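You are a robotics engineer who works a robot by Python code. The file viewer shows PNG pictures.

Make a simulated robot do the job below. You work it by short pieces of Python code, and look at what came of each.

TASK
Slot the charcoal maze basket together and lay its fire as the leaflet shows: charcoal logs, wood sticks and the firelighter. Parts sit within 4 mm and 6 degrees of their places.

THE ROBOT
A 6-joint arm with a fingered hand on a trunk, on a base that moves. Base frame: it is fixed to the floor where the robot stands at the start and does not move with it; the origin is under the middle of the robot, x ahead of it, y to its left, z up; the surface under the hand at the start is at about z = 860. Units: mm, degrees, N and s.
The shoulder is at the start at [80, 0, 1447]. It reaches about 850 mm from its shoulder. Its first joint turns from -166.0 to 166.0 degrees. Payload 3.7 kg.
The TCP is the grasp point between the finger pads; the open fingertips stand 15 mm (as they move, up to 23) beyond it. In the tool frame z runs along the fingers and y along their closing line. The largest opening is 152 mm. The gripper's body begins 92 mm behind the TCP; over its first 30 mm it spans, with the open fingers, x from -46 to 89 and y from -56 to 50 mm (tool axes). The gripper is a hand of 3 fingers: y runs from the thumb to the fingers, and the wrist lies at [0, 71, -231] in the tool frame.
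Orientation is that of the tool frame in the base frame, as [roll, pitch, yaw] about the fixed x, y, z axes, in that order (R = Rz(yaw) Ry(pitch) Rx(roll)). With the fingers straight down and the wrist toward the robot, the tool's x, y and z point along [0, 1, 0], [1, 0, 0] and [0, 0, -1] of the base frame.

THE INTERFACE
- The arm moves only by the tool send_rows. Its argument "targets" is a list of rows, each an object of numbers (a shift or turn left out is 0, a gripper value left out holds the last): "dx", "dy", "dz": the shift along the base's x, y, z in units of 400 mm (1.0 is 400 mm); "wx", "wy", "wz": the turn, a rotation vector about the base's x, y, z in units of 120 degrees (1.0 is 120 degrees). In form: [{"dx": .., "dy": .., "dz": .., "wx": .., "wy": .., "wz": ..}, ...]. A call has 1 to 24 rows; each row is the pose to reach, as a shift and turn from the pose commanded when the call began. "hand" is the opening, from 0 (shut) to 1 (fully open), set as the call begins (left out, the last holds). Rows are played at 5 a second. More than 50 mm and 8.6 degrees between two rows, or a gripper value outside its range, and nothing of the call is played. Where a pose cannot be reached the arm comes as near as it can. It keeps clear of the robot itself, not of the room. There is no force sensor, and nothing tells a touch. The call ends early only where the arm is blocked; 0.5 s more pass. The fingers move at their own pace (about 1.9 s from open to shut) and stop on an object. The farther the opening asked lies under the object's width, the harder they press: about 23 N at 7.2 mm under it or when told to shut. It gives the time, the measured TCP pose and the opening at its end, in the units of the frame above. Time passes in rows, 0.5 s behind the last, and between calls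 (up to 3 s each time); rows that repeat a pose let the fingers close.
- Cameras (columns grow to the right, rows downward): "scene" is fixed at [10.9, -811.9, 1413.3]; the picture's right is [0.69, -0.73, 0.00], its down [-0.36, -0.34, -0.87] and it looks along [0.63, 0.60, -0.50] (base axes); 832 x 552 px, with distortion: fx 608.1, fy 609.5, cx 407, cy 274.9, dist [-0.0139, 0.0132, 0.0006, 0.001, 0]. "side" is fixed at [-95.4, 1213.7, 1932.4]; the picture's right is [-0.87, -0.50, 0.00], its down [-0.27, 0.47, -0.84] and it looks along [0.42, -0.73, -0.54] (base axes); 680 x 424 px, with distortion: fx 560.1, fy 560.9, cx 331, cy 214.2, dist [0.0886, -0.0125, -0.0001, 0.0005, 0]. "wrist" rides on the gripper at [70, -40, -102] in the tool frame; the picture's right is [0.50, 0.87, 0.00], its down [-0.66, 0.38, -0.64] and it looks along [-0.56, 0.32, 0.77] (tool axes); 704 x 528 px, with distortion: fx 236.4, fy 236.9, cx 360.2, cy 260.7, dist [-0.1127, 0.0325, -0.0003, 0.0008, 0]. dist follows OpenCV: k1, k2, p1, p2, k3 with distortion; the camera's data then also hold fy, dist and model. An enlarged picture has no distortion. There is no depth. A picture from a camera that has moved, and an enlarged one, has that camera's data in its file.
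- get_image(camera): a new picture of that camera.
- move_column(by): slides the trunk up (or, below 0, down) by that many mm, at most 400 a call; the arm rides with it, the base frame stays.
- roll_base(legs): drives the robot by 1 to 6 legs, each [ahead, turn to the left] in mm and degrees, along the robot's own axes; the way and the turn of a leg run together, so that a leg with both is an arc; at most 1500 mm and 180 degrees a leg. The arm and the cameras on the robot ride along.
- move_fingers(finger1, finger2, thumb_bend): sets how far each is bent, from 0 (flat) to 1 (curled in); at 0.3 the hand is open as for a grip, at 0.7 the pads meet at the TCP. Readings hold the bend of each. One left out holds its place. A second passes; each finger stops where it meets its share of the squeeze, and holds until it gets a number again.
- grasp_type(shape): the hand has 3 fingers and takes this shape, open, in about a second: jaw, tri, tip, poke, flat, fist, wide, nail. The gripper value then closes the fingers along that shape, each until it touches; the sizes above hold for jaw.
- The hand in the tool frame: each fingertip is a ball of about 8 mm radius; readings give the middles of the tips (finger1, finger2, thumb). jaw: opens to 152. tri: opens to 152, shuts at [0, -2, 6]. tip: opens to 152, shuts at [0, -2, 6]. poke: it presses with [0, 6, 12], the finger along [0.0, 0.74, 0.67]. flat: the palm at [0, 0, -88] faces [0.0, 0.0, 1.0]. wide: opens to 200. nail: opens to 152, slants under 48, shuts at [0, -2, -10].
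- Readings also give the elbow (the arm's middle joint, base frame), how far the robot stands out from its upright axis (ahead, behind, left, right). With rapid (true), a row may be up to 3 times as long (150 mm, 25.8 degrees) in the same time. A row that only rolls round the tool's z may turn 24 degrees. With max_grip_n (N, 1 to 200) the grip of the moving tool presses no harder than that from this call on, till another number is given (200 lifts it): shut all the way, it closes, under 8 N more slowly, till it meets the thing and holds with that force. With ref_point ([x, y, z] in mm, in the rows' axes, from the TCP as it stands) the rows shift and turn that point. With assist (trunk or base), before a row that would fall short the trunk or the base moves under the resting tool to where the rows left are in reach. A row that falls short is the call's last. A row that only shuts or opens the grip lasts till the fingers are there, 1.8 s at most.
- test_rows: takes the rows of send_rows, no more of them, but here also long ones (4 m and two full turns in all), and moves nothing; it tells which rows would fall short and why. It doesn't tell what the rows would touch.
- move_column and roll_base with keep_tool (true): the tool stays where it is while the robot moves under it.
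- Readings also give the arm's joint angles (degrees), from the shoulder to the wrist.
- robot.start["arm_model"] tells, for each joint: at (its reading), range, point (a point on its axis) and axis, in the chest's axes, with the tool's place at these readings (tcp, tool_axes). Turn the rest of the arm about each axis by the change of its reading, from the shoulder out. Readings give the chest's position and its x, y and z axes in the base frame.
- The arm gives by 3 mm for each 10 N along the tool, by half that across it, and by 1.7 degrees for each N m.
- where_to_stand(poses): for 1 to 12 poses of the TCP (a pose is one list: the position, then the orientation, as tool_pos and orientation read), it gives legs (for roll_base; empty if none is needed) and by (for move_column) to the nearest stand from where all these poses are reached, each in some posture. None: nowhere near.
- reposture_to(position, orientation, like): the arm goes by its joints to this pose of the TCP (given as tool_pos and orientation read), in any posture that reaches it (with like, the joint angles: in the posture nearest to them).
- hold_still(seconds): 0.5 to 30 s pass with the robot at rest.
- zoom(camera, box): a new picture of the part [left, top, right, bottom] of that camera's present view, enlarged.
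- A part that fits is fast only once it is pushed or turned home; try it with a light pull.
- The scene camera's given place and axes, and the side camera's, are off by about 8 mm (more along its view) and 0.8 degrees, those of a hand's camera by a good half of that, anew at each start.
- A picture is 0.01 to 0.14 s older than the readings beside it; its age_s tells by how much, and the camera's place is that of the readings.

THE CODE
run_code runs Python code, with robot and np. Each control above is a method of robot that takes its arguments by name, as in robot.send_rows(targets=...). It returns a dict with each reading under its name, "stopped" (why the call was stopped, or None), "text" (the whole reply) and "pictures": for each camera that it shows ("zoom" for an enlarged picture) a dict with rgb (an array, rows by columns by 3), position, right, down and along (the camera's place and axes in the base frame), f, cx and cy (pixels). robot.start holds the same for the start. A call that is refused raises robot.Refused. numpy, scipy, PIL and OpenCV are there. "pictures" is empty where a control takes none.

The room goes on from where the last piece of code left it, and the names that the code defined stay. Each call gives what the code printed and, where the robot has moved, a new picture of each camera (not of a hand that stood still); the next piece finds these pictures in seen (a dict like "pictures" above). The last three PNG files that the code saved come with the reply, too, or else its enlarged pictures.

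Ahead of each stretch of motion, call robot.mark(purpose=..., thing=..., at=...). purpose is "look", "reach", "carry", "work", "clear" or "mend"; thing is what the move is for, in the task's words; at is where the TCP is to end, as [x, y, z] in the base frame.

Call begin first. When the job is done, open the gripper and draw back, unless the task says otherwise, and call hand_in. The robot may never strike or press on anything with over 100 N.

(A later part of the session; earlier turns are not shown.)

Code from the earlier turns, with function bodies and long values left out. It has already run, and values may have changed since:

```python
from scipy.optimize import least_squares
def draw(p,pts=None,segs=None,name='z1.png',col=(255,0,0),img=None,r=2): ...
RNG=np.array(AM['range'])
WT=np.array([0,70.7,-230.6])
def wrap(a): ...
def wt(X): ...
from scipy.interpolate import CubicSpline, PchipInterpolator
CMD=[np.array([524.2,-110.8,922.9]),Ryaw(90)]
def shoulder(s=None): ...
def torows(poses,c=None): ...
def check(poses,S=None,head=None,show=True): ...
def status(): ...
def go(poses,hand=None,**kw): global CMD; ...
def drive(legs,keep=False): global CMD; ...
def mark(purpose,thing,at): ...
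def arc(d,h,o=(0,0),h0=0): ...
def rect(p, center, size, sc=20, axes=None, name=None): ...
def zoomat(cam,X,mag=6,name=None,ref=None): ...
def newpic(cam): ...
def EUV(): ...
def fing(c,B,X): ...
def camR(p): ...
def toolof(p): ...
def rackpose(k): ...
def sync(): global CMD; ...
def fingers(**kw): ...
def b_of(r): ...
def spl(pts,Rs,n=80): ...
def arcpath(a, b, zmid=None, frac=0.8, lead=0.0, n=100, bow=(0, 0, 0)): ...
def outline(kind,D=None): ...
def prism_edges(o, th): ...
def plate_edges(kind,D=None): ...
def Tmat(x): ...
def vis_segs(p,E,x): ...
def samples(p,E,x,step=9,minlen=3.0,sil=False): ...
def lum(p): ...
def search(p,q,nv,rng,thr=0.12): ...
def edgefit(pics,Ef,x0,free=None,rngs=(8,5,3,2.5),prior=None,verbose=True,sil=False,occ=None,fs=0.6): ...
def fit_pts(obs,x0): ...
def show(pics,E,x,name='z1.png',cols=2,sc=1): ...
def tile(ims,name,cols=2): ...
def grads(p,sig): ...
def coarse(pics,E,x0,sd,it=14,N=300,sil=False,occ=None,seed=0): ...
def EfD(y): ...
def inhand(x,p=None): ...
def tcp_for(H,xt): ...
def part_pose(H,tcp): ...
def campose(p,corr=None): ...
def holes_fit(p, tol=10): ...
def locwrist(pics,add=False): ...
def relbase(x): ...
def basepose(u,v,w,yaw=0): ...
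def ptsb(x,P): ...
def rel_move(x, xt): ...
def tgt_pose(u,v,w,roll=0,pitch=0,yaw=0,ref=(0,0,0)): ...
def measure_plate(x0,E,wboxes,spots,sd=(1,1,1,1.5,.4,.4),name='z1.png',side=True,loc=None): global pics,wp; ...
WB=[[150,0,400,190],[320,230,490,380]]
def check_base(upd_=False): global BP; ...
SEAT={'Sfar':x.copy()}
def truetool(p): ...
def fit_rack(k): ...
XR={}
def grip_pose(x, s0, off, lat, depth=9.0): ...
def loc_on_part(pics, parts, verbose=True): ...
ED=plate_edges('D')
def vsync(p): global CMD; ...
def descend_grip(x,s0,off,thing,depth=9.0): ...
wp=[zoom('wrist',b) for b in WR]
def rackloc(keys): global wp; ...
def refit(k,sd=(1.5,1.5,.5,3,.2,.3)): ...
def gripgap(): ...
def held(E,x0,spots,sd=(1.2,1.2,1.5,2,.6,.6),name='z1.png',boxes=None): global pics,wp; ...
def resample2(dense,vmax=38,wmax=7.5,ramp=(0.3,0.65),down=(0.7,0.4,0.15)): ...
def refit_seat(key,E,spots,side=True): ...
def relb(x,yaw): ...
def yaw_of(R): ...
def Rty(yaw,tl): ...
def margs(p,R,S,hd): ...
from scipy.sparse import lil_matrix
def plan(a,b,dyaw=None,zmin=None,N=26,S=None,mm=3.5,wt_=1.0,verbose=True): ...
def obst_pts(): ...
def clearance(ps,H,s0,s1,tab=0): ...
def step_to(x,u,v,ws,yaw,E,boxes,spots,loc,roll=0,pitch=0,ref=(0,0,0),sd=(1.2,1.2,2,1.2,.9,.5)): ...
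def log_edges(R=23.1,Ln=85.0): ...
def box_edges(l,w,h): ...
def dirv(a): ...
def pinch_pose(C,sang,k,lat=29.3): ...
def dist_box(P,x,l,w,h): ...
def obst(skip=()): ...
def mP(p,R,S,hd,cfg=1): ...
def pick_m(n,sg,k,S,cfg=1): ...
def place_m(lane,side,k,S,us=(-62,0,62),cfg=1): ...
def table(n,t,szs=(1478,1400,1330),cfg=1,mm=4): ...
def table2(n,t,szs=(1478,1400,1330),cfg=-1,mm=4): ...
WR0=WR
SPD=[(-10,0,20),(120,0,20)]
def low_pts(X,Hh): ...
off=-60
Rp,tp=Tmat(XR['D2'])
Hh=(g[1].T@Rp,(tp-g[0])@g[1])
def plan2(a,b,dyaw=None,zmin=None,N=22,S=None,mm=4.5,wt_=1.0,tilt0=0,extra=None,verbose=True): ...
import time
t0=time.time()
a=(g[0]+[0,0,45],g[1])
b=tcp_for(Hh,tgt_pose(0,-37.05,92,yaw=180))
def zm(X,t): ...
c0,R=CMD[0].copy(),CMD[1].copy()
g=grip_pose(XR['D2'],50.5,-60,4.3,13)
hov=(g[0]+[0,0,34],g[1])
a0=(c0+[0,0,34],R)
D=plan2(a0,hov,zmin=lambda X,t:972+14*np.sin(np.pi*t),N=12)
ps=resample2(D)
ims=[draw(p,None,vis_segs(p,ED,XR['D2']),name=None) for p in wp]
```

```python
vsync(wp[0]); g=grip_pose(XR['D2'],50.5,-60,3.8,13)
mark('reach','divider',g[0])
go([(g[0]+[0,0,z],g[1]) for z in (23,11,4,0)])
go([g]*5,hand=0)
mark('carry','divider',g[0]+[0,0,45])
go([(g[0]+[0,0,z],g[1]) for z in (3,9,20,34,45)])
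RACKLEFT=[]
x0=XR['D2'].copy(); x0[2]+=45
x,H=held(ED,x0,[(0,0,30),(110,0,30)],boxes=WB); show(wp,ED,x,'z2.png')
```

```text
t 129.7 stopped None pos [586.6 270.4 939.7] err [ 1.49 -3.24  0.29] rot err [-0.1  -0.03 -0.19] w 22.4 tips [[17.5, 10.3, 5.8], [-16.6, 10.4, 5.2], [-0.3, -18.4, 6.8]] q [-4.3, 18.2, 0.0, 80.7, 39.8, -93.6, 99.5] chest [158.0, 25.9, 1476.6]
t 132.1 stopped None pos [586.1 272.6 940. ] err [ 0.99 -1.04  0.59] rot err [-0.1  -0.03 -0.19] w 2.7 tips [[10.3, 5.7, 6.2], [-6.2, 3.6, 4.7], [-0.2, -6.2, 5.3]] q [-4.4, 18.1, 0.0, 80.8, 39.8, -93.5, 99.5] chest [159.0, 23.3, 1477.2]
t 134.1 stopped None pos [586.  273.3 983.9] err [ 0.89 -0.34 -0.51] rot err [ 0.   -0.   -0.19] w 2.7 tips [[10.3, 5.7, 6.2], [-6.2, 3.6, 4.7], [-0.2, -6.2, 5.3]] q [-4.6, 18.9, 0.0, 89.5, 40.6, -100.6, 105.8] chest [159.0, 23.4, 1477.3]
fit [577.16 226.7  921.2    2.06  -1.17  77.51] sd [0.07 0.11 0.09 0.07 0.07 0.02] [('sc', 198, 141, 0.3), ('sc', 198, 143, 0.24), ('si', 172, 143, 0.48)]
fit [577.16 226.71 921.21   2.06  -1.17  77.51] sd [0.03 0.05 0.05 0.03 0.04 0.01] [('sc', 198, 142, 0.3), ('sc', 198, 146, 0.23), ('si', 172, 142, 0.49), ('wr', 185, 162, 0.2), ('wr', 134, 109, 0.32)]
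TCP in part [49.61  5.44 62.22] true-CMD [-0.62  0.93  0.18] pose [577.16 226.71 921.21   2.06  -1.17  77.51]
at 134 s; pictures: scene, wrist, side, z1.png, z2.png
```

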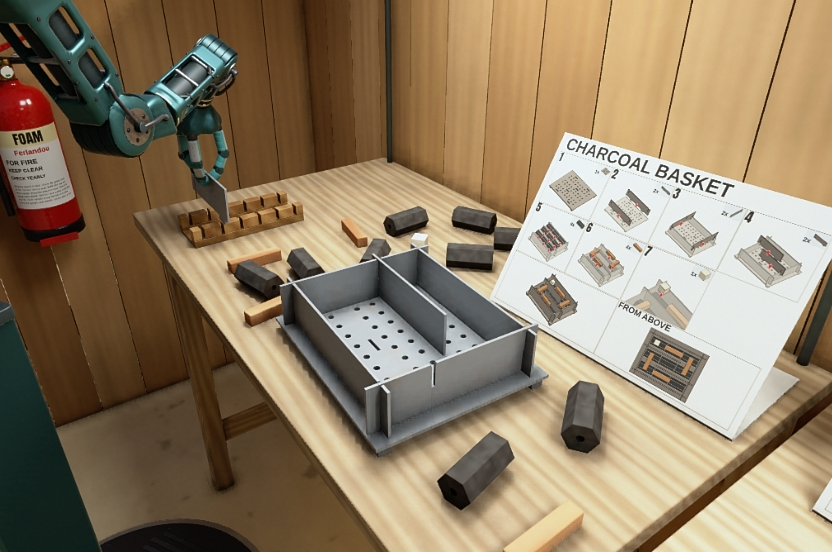

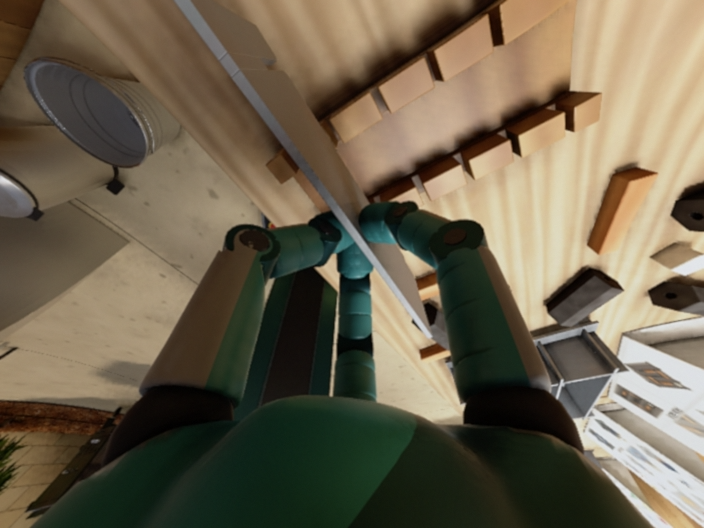

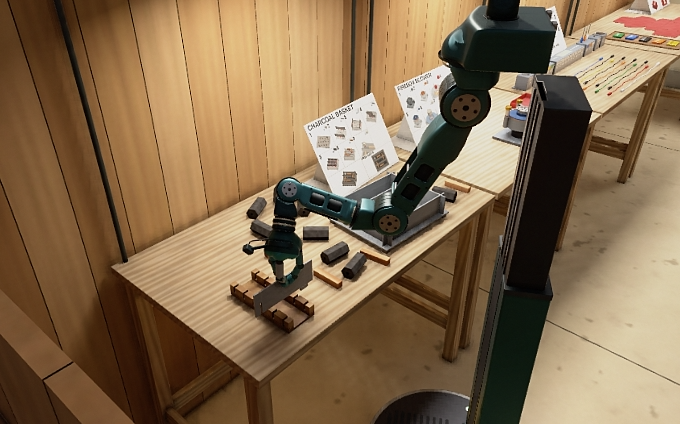

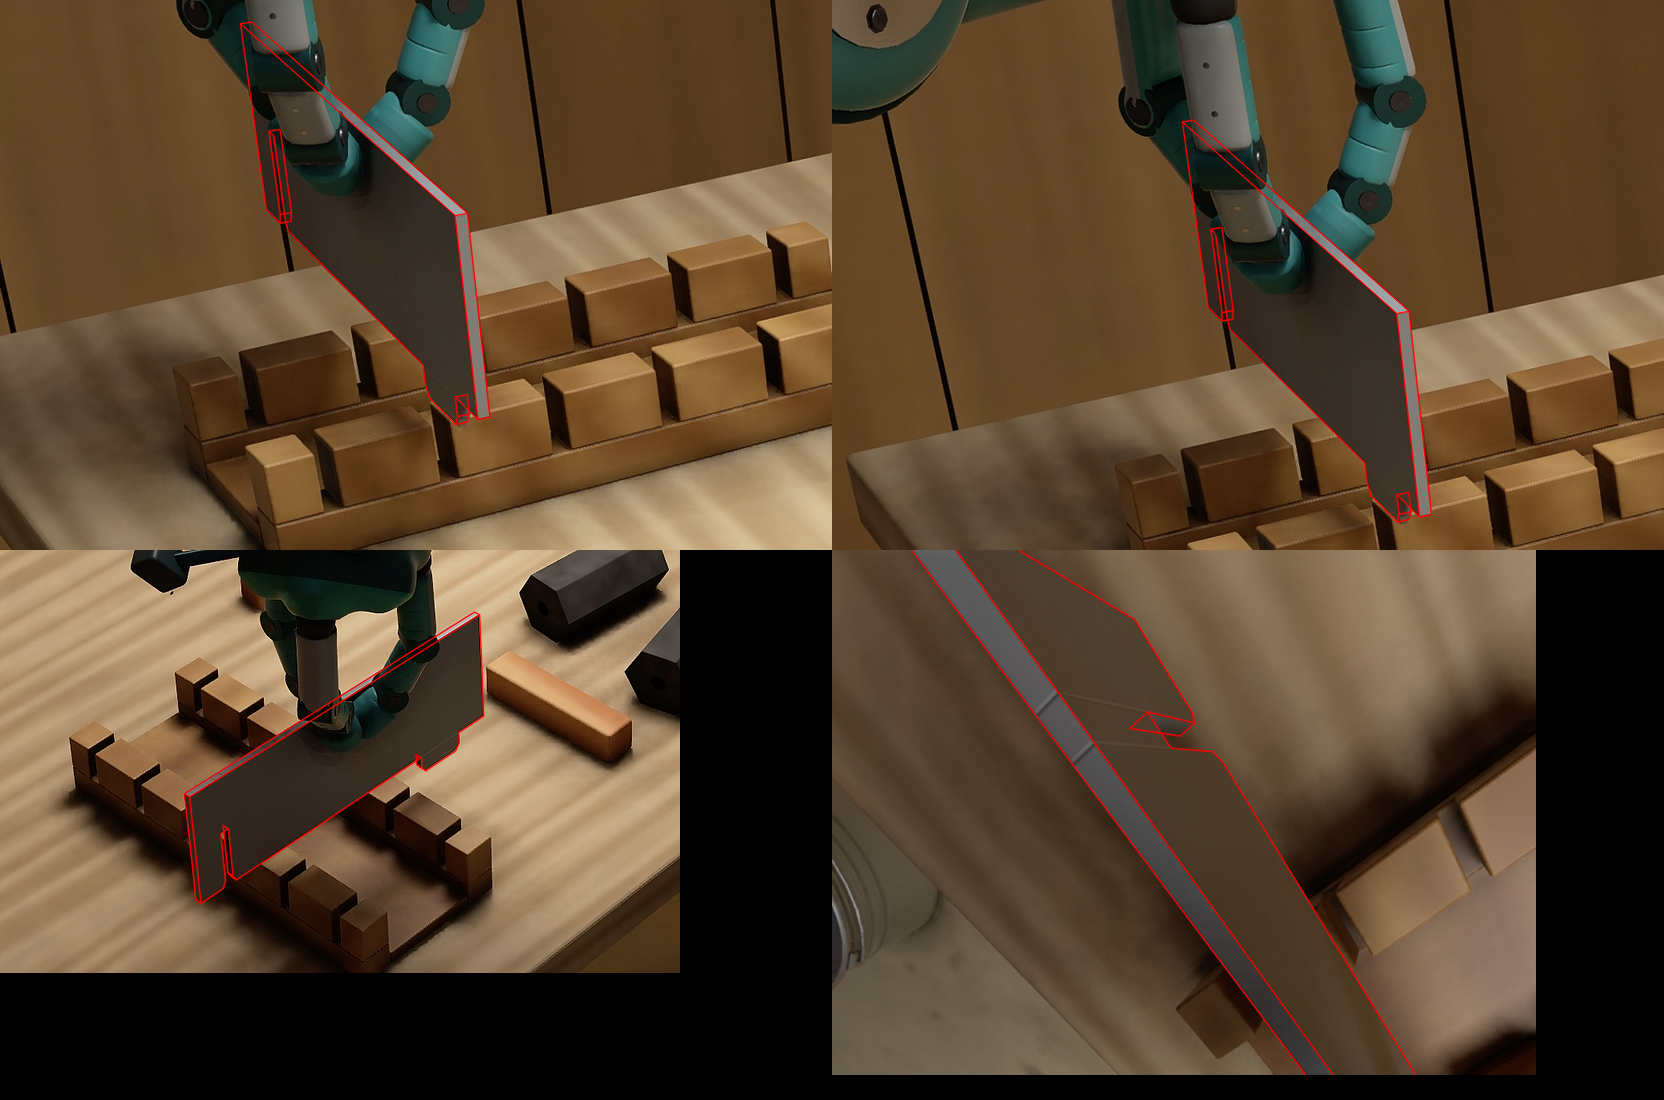

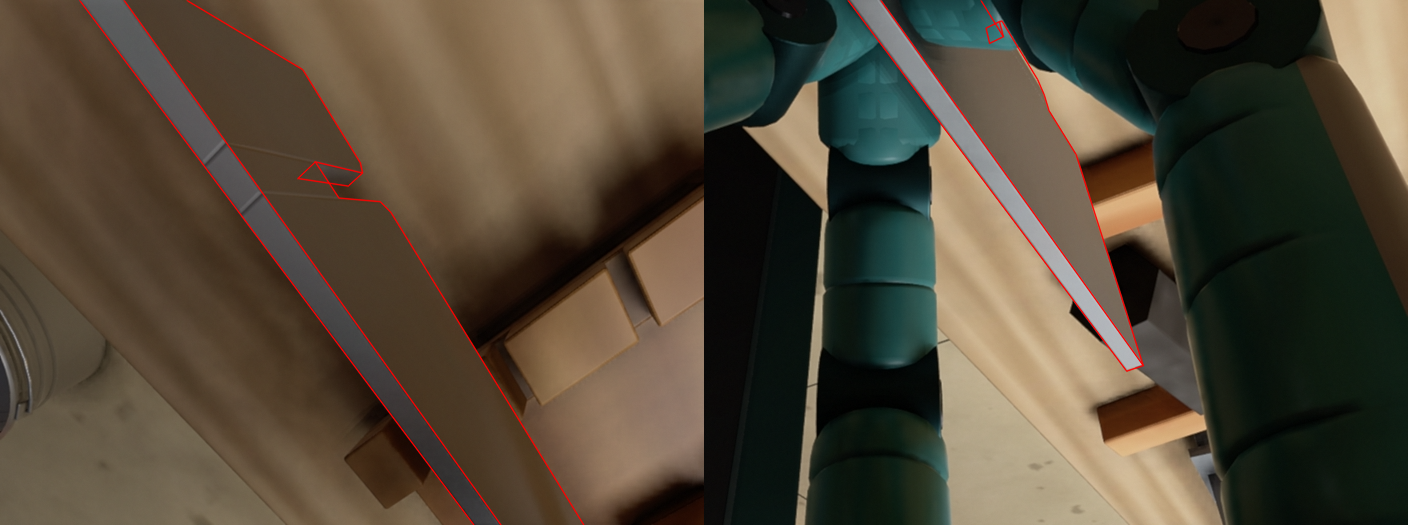

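```python
vsync(wp[0]); Hh=H
a=(CMD[0].copy(),CMD[1].copy()); b=tcp_for(H,tgt_pose(0,-37.05,90,yaw=180))
D=plan2(a,b,zmin=zm,mm=2.5,wt_=2); ps=resample2(D,vmax=48,wmax=8.4,ramp=(0.45,),down=(0.65,0.3)); print(len(ps),clearance(ps,H,-55.5,157,6)); print([[int(v) for v in np.r_[wt(p[0])[:2],p[0][2]]] for p in ps[::3]])
print(robot.test_rows(targets=torows(ps[:24]))['text'][:600])
```

```text
plan dyaw 176 max tilt 11.7 min margin 2.9 len 820 nfev 25 cost 26.0
24 [20, 22, 22, 19, 16, 14, 13, 19, 37, 40, 48, 52, 47, 59, 49, 29, 33, 35, 34, 31, 26, 26, 16, 14]
[[138, 384, 986], [240, 344, 986], [308, 284, 987], [346, 205, 1002], [367, 116, 1030], [350, 16, 1051], [284, -93, 1053], [196, -199, 1039]]
every row is in reach
fingertips at the last pose, as now bent (base frame): [[492.0, -342.0, 1027.0], [508.0, -341.0, 1027.0], [505.0, -352.0, 1027.0]]
at 134 s; pictures: scene, wrist, side
```

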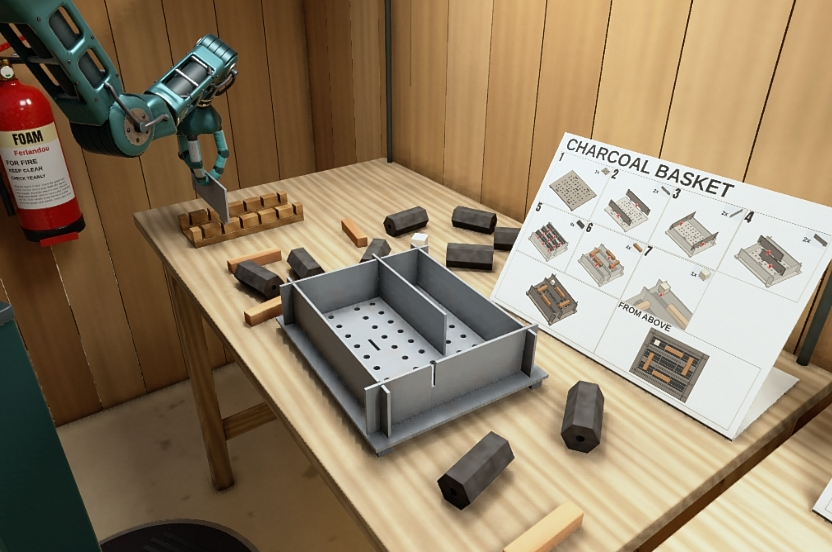

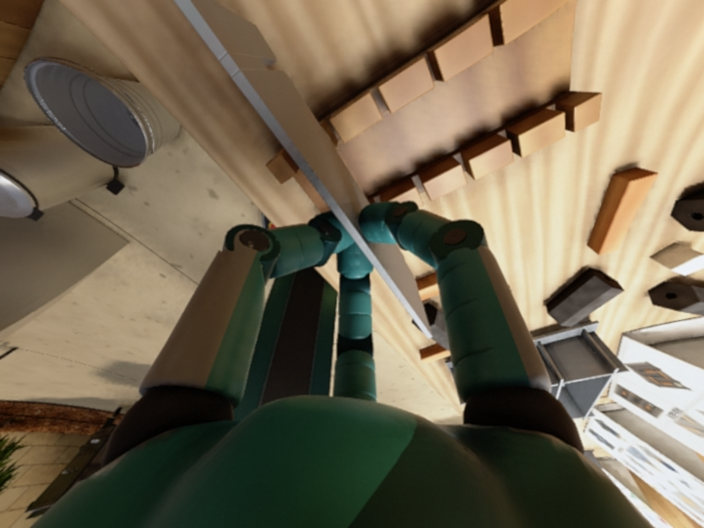

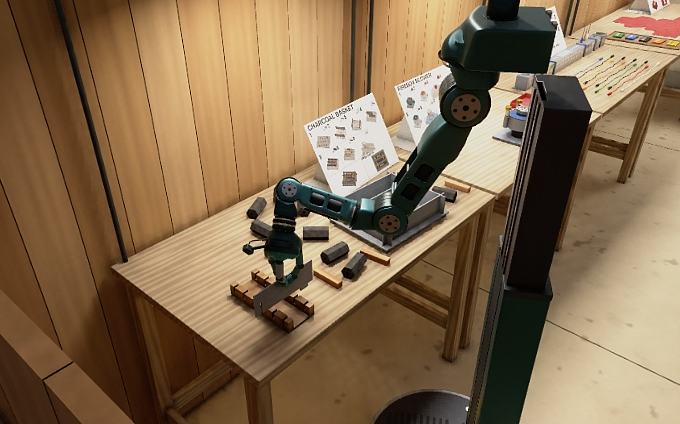

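```python
mark('carry','divider',b[0]); go(ps)
LOC3=[[380,20,680,240],[60,20,330,220]]
x=measure_plate(tgt_pose(0,-37.05,90,yaw=180),ED,WB,SPD,sd=(2,2,2,2,1.2,.6),loc=LOC3); print(relb(x,180)); print(ptsb(x,[(137,0,0),(137,0,35),(-20,0,-11)]))
```

```text
t 140.1 stopped None pos [ 503.1 -347.3 1033.8] err [ 2.39 -3.22  1.49] rot err [0.43 0.11 0.14] w 2.8 tips [[10.3, 5.7, 6.2], [-5.1, 2.4, 4.9], [-0.2, -6.2, 5.3]] q [70.5, 24.7, 0.0, 91.9, -15.5, -81.9, -159.5] chest [158.5, 23.9, 1476.7]
holes [12, 5, 6] dc [ 1.84 -0.23 -0.91  0.26 -0.15 -0.08] rms px 0.13
fit [ 512.22 -297.37  969.33   -0.26   -1.34 -106.02] sd [0.06 0.06 0.07 0.03 0.03 0.02] [('sc', 210, 169, 0.18), ('sc', 219, 192, 0.34), ('si', 158, 70, 0.56), ('wr', 185, 141, 0.4), ('wr', 131, 113, 0.33)]
rel base [  -1.53  -33.5    89.25   -0.26   -1.34 -179.93]
[ -1.53 -33.5   89.25  -0.26  -1.34   0.07]
[[-138.5   -33.35   92.45]
 [-137.68  -33.19  127.44]
 [  18.2   -33.57   77.79]]
at 140 s; pictures: scene, wrist, side, z1.png
```

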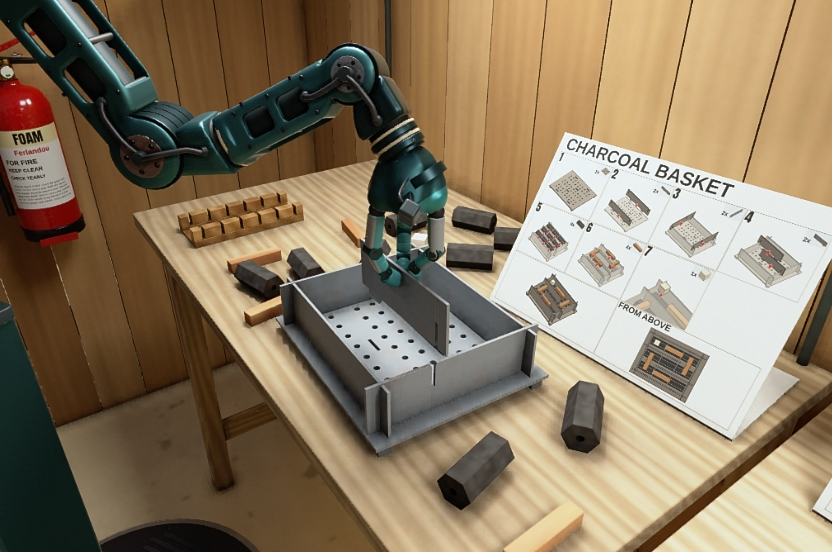

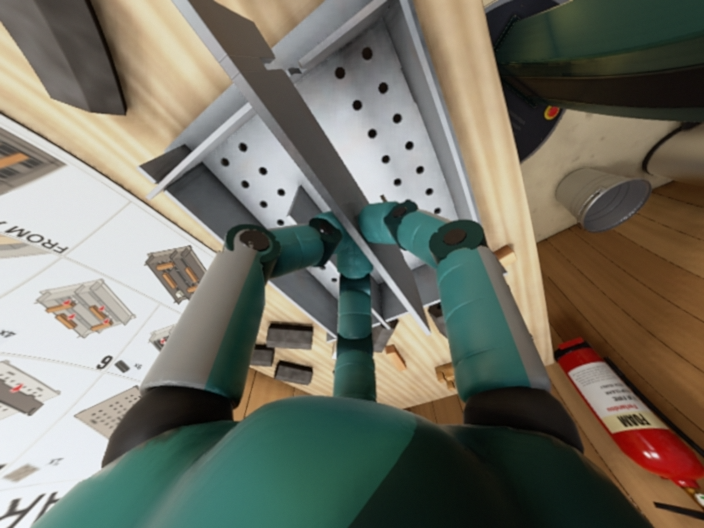

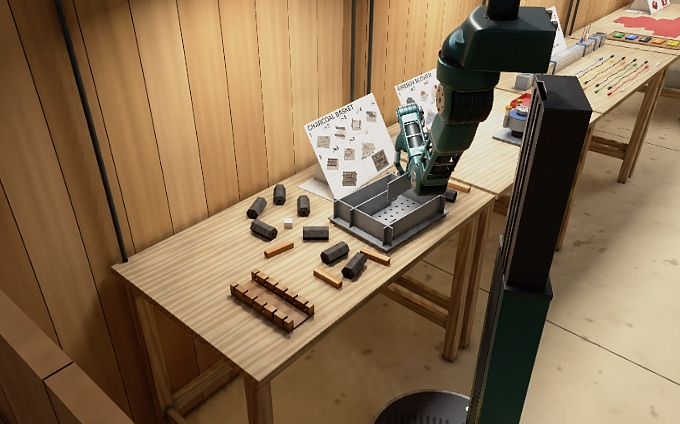

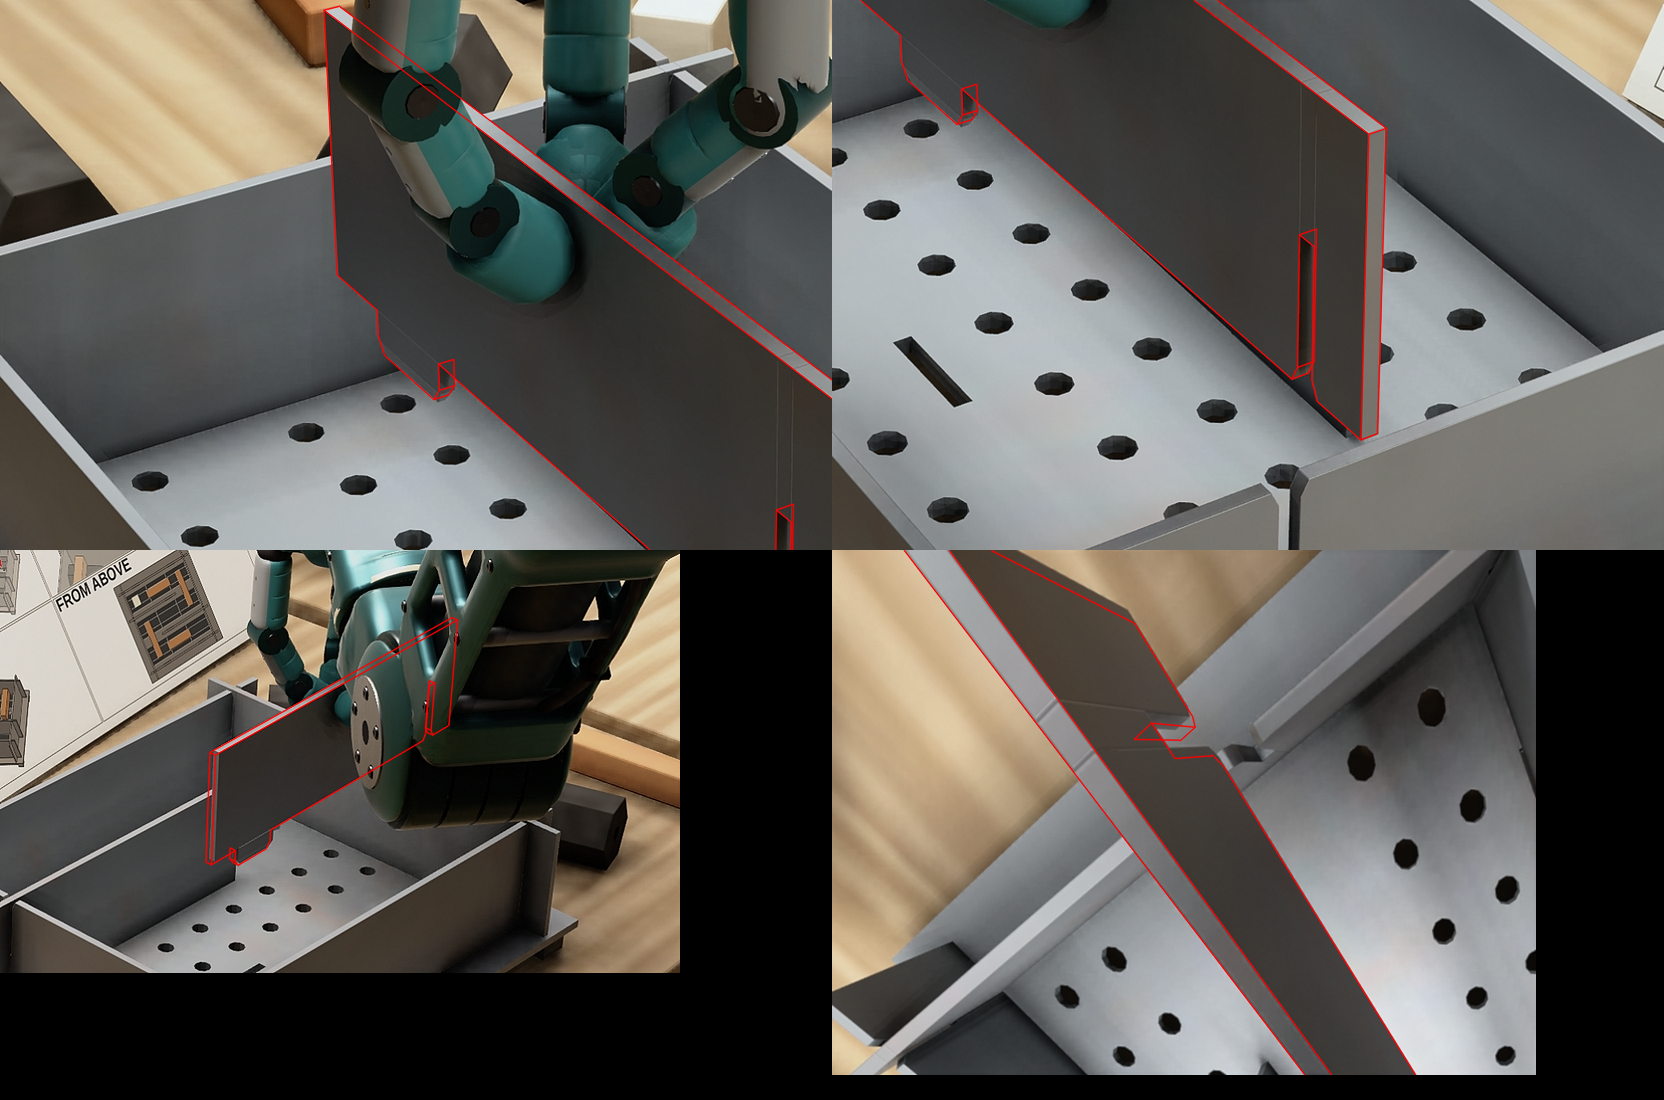

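```python
mark('carry','divider',tcp_for(H,tgt_pose(0,-37.05,0,yaw=180))[0])
x=step_to(x,0,-37.05,(84,70,54,41),180,ED,WB,SPD,LOC3)
print(ptsb(x,[(137,0,0),(137,0,35),(-20,0,-11)]), relbase(SEAT['Em']))
```

```text
t 141.2 stopped None pos [ 498.4 -343.8  983.3] err [ 1.4  -0.86  0.37] rot err [0.5  0.12 0.19] w 2.8 tips [[10.3, 5.7, 6.2], [-5.1, 2.4, 4.9], [-0.2, -6.2, 5.3]] q [71.2, 22.1, 0.0, 84.9, -14.6, -73.2, -157.4] chest [158.4, 23.8, 1476.7]
holes [9, 1, 3, 8] dc [-0.12 -0.79 -1.41  0.04  0.02  0.1 ] rms px 0.31
fit [ 507.61 -292.5   920.11   -0.33    0.02 -105.91] sd [0.04 0.04 0.07 0.02 0.03 0.01] [('sc', 226, 188, 0.24), ('sc', 216, 176, 0.23), ('si', 156, 90, 0.26), ('wr', 182, 165, 0.14), ('wr', 130, 109, 0.15)]
rel base [   1.87  -39.28   40.03   -0.33    0.02 -179.82]
--> [  1.87 -39.28  40.03  -0.33   0.02   0.18]
[[-135.13  -38.84   39.99]
 [-135.14  -38.64   74.99]
 [  21.87  -39.41   29.04]] [-136.54   -1.16   -0.08    0.47   -0.06  -90.16]
at 141 s; pictures: scene, wrist, side, z1.png
```

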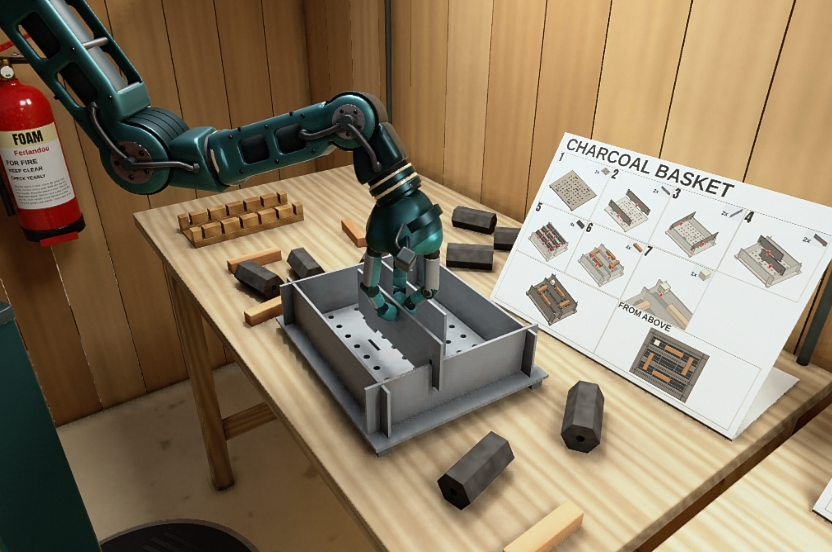

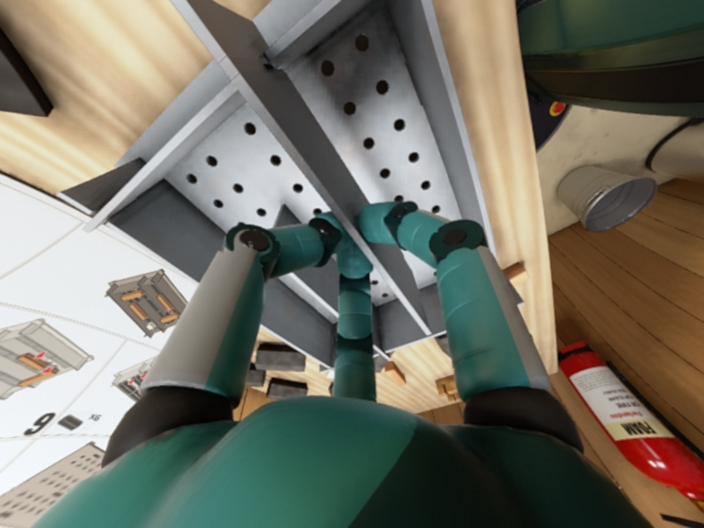

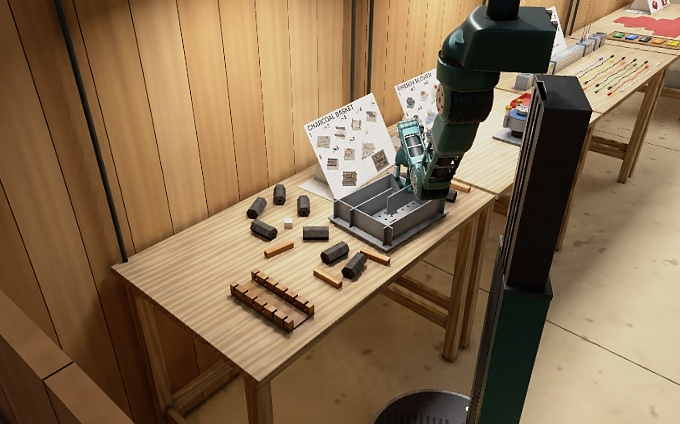

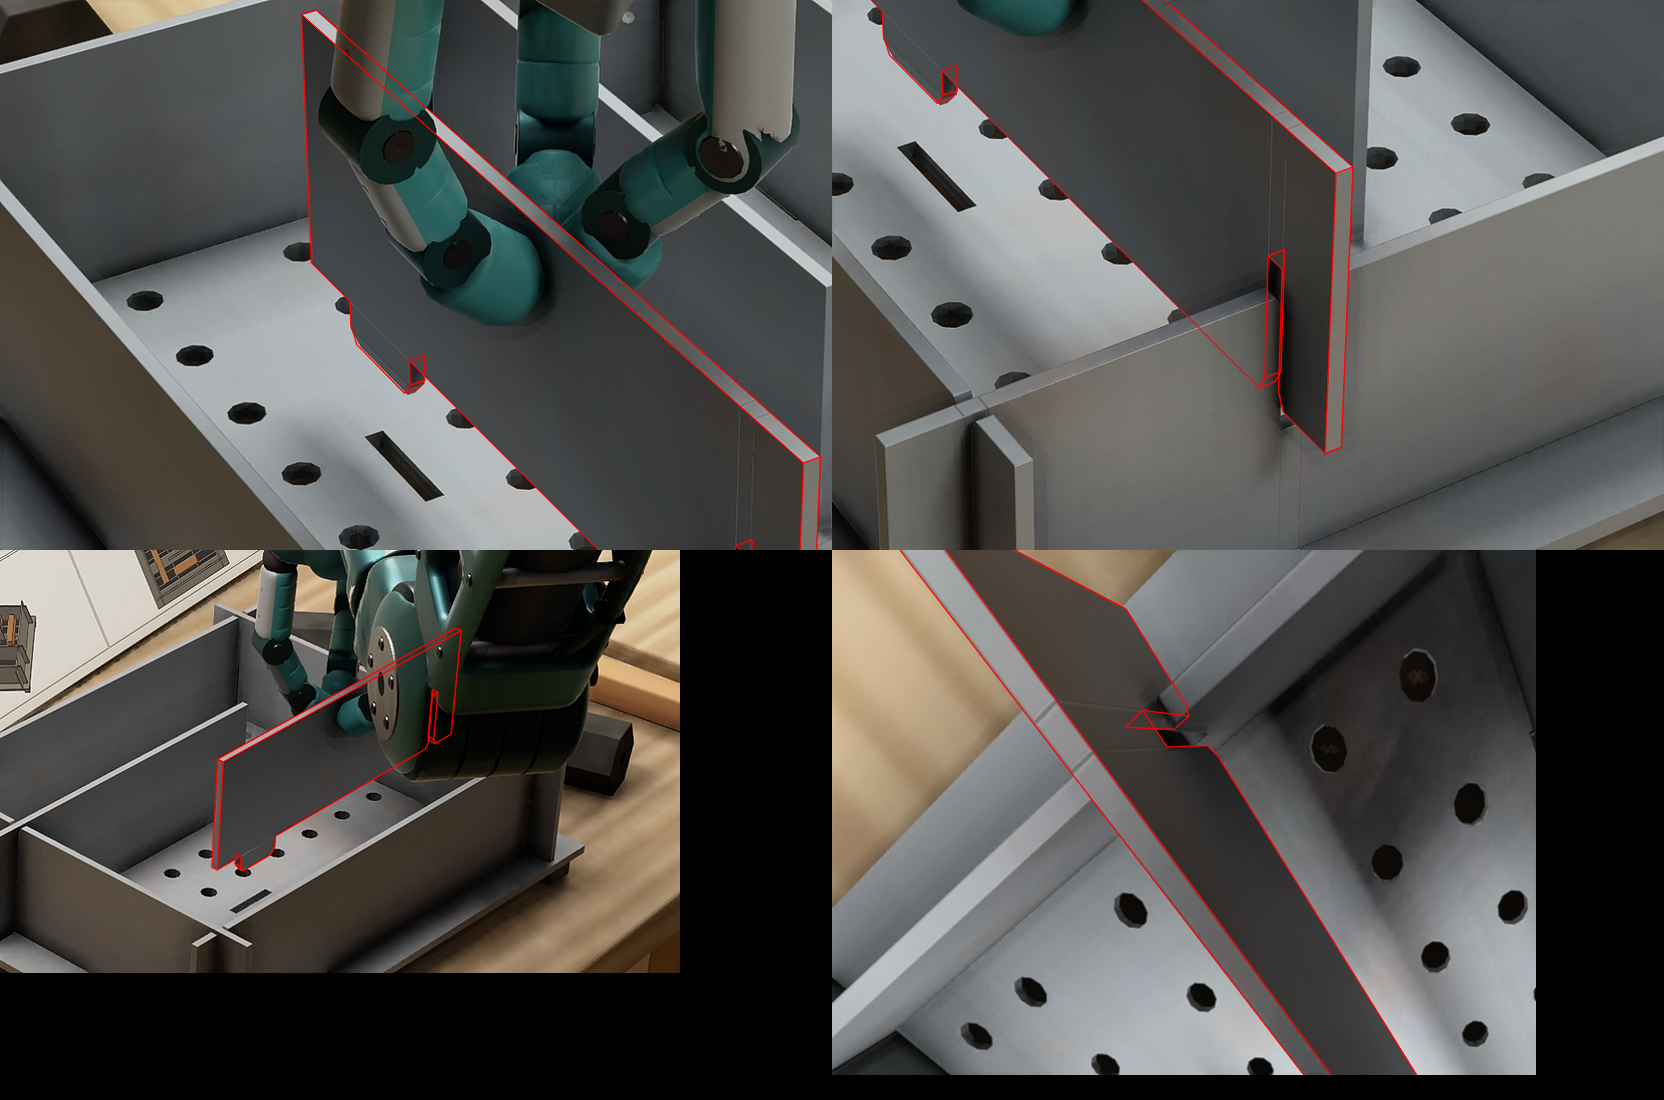

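```python
x=step_to(x,0.3,-37.4,(39.5,36,30,22,15),180,ED,WB,SPD,LOC3)
print(ptsb(x,[(137,0,0),(137,0,35),(-20,0,-11)]))
```

```text
t 142.6 stopped None pos [ 501.2 -346.2  956.3] err [ 3.34 -1.39 -1.63] rot err [0.24 0.25 0.47] w 2.8 tips [[10.3, 5.7, 6.2], [-6.8, 2.7, 5.0], [-0.2, -6.2, 5.3]] q [71.4, 21.7, 0.0, 79.9, -15.0, -67.5, -155.8] chest [158.6, 23.8, 1476.7]
holes [7, 2, 5, 6] dc [ 1.08 -0.63 -0.49  0.04  0.04  0.08] rms px 0.55
fit [ 510.17 -295.74  894.72   -0.1     0.1  -106.85] sd [0.04 0.05 0.07 0.02 0.04 0.01] [('sc', 215, 180, 0.27), ('sc', 217, 158, 0.2), ('si', 155, 104, 0.29), ('wr', 179, 139, 0.14), ('wr', 131, 110, 0.16)]
rel base [ -0.53 -35.92  14.64  -0.1    0.1  179.24]
--> [ -0.53 -35.92  14.64  -0.1    0.1   -0.76]
[[-137.52  -37.74   14.4 ]
 [-137.58  -37.68   49.4 ]
 [  19.48  -35.67    3.67]]
at 143 s; pictures: scene, wrist, side, z1.png
```

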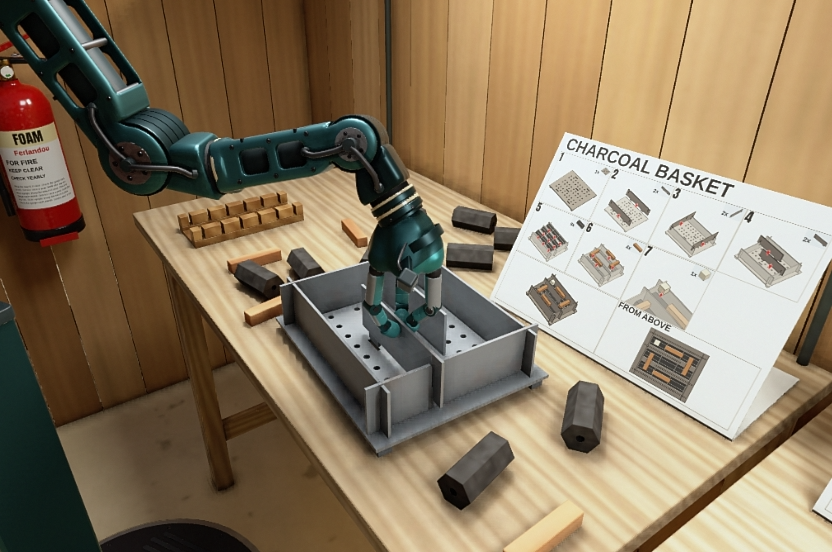

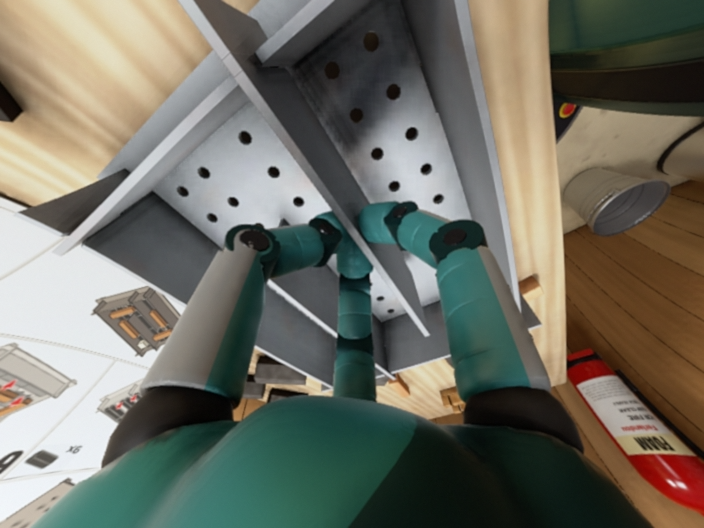

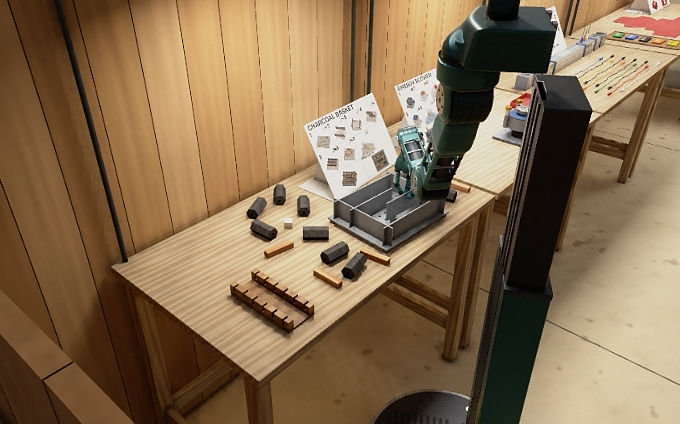

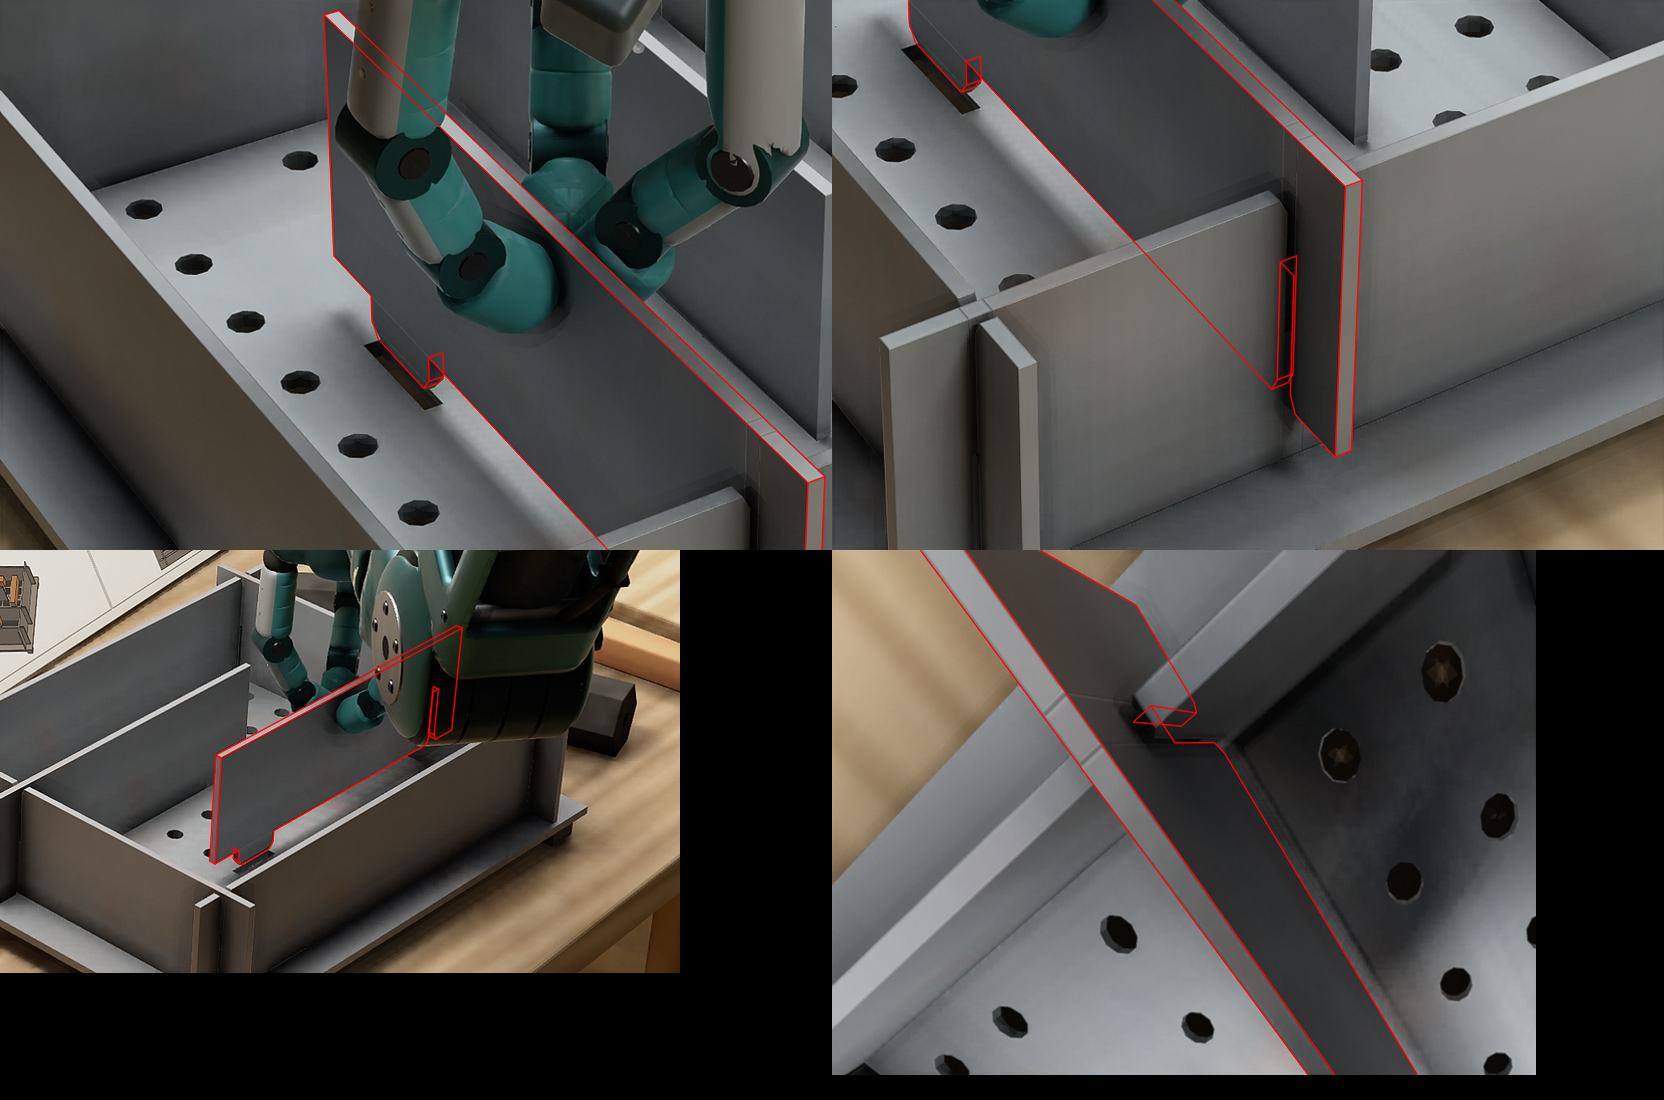

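```python
x=step_to(x,-0.2,-36.9,(13.5,12),180-0.35,ED,WB,SPD,LOC3)
print(ptsb(x,[(137,0,0),(137,0,35),(-20,0,-11)]))
```

```text
t 143.4 stopped None pos [ 500.  -345.6  955.1] err [ 2.71 -1.43 -0.29] rot err [0.36 0.32 0.06] w 2.8 tips [[10.3, 5.7, 6.2], [-6.8, 2.7, 5.0], [-0.2, -6.2, 5.3]] q [71.4, 21.6, 0.0, 79.4, -15.0, -66.9, -155.7] chest [158.6, 23.8, 1476.7]
holes [7, 2, 5, 6] dc [ 1.39  0.28 -0.45  0.    0.01  0.14] rms px 0.58
fit [ 509.6  -295.58  891.66   -0.01   -0.01 -106.58] sd [0.04 0.05 0.07 0.03 0.03 0.01] [('sc', 221, 175, 0.17), ('sc', 216, 160, 0.28), ('si', 155, 101, 0.3), ('wr', 180, 135, 0.19), ('wr', 131, 110, 0.19)]
rel base [ -0.54 -36.52  11.58  -0.01  -0.01 179.51]
--> [ -0.54 -36.52  11.58  -0.01  -0.01  -0.14]
[[-137.54  -37.68   11.61]
 [-137.53  -37.67   46.61]
 [  19.46  -36.35    0.57]]
at 143 s; pictures: scene, wrist, side, z1.png
```

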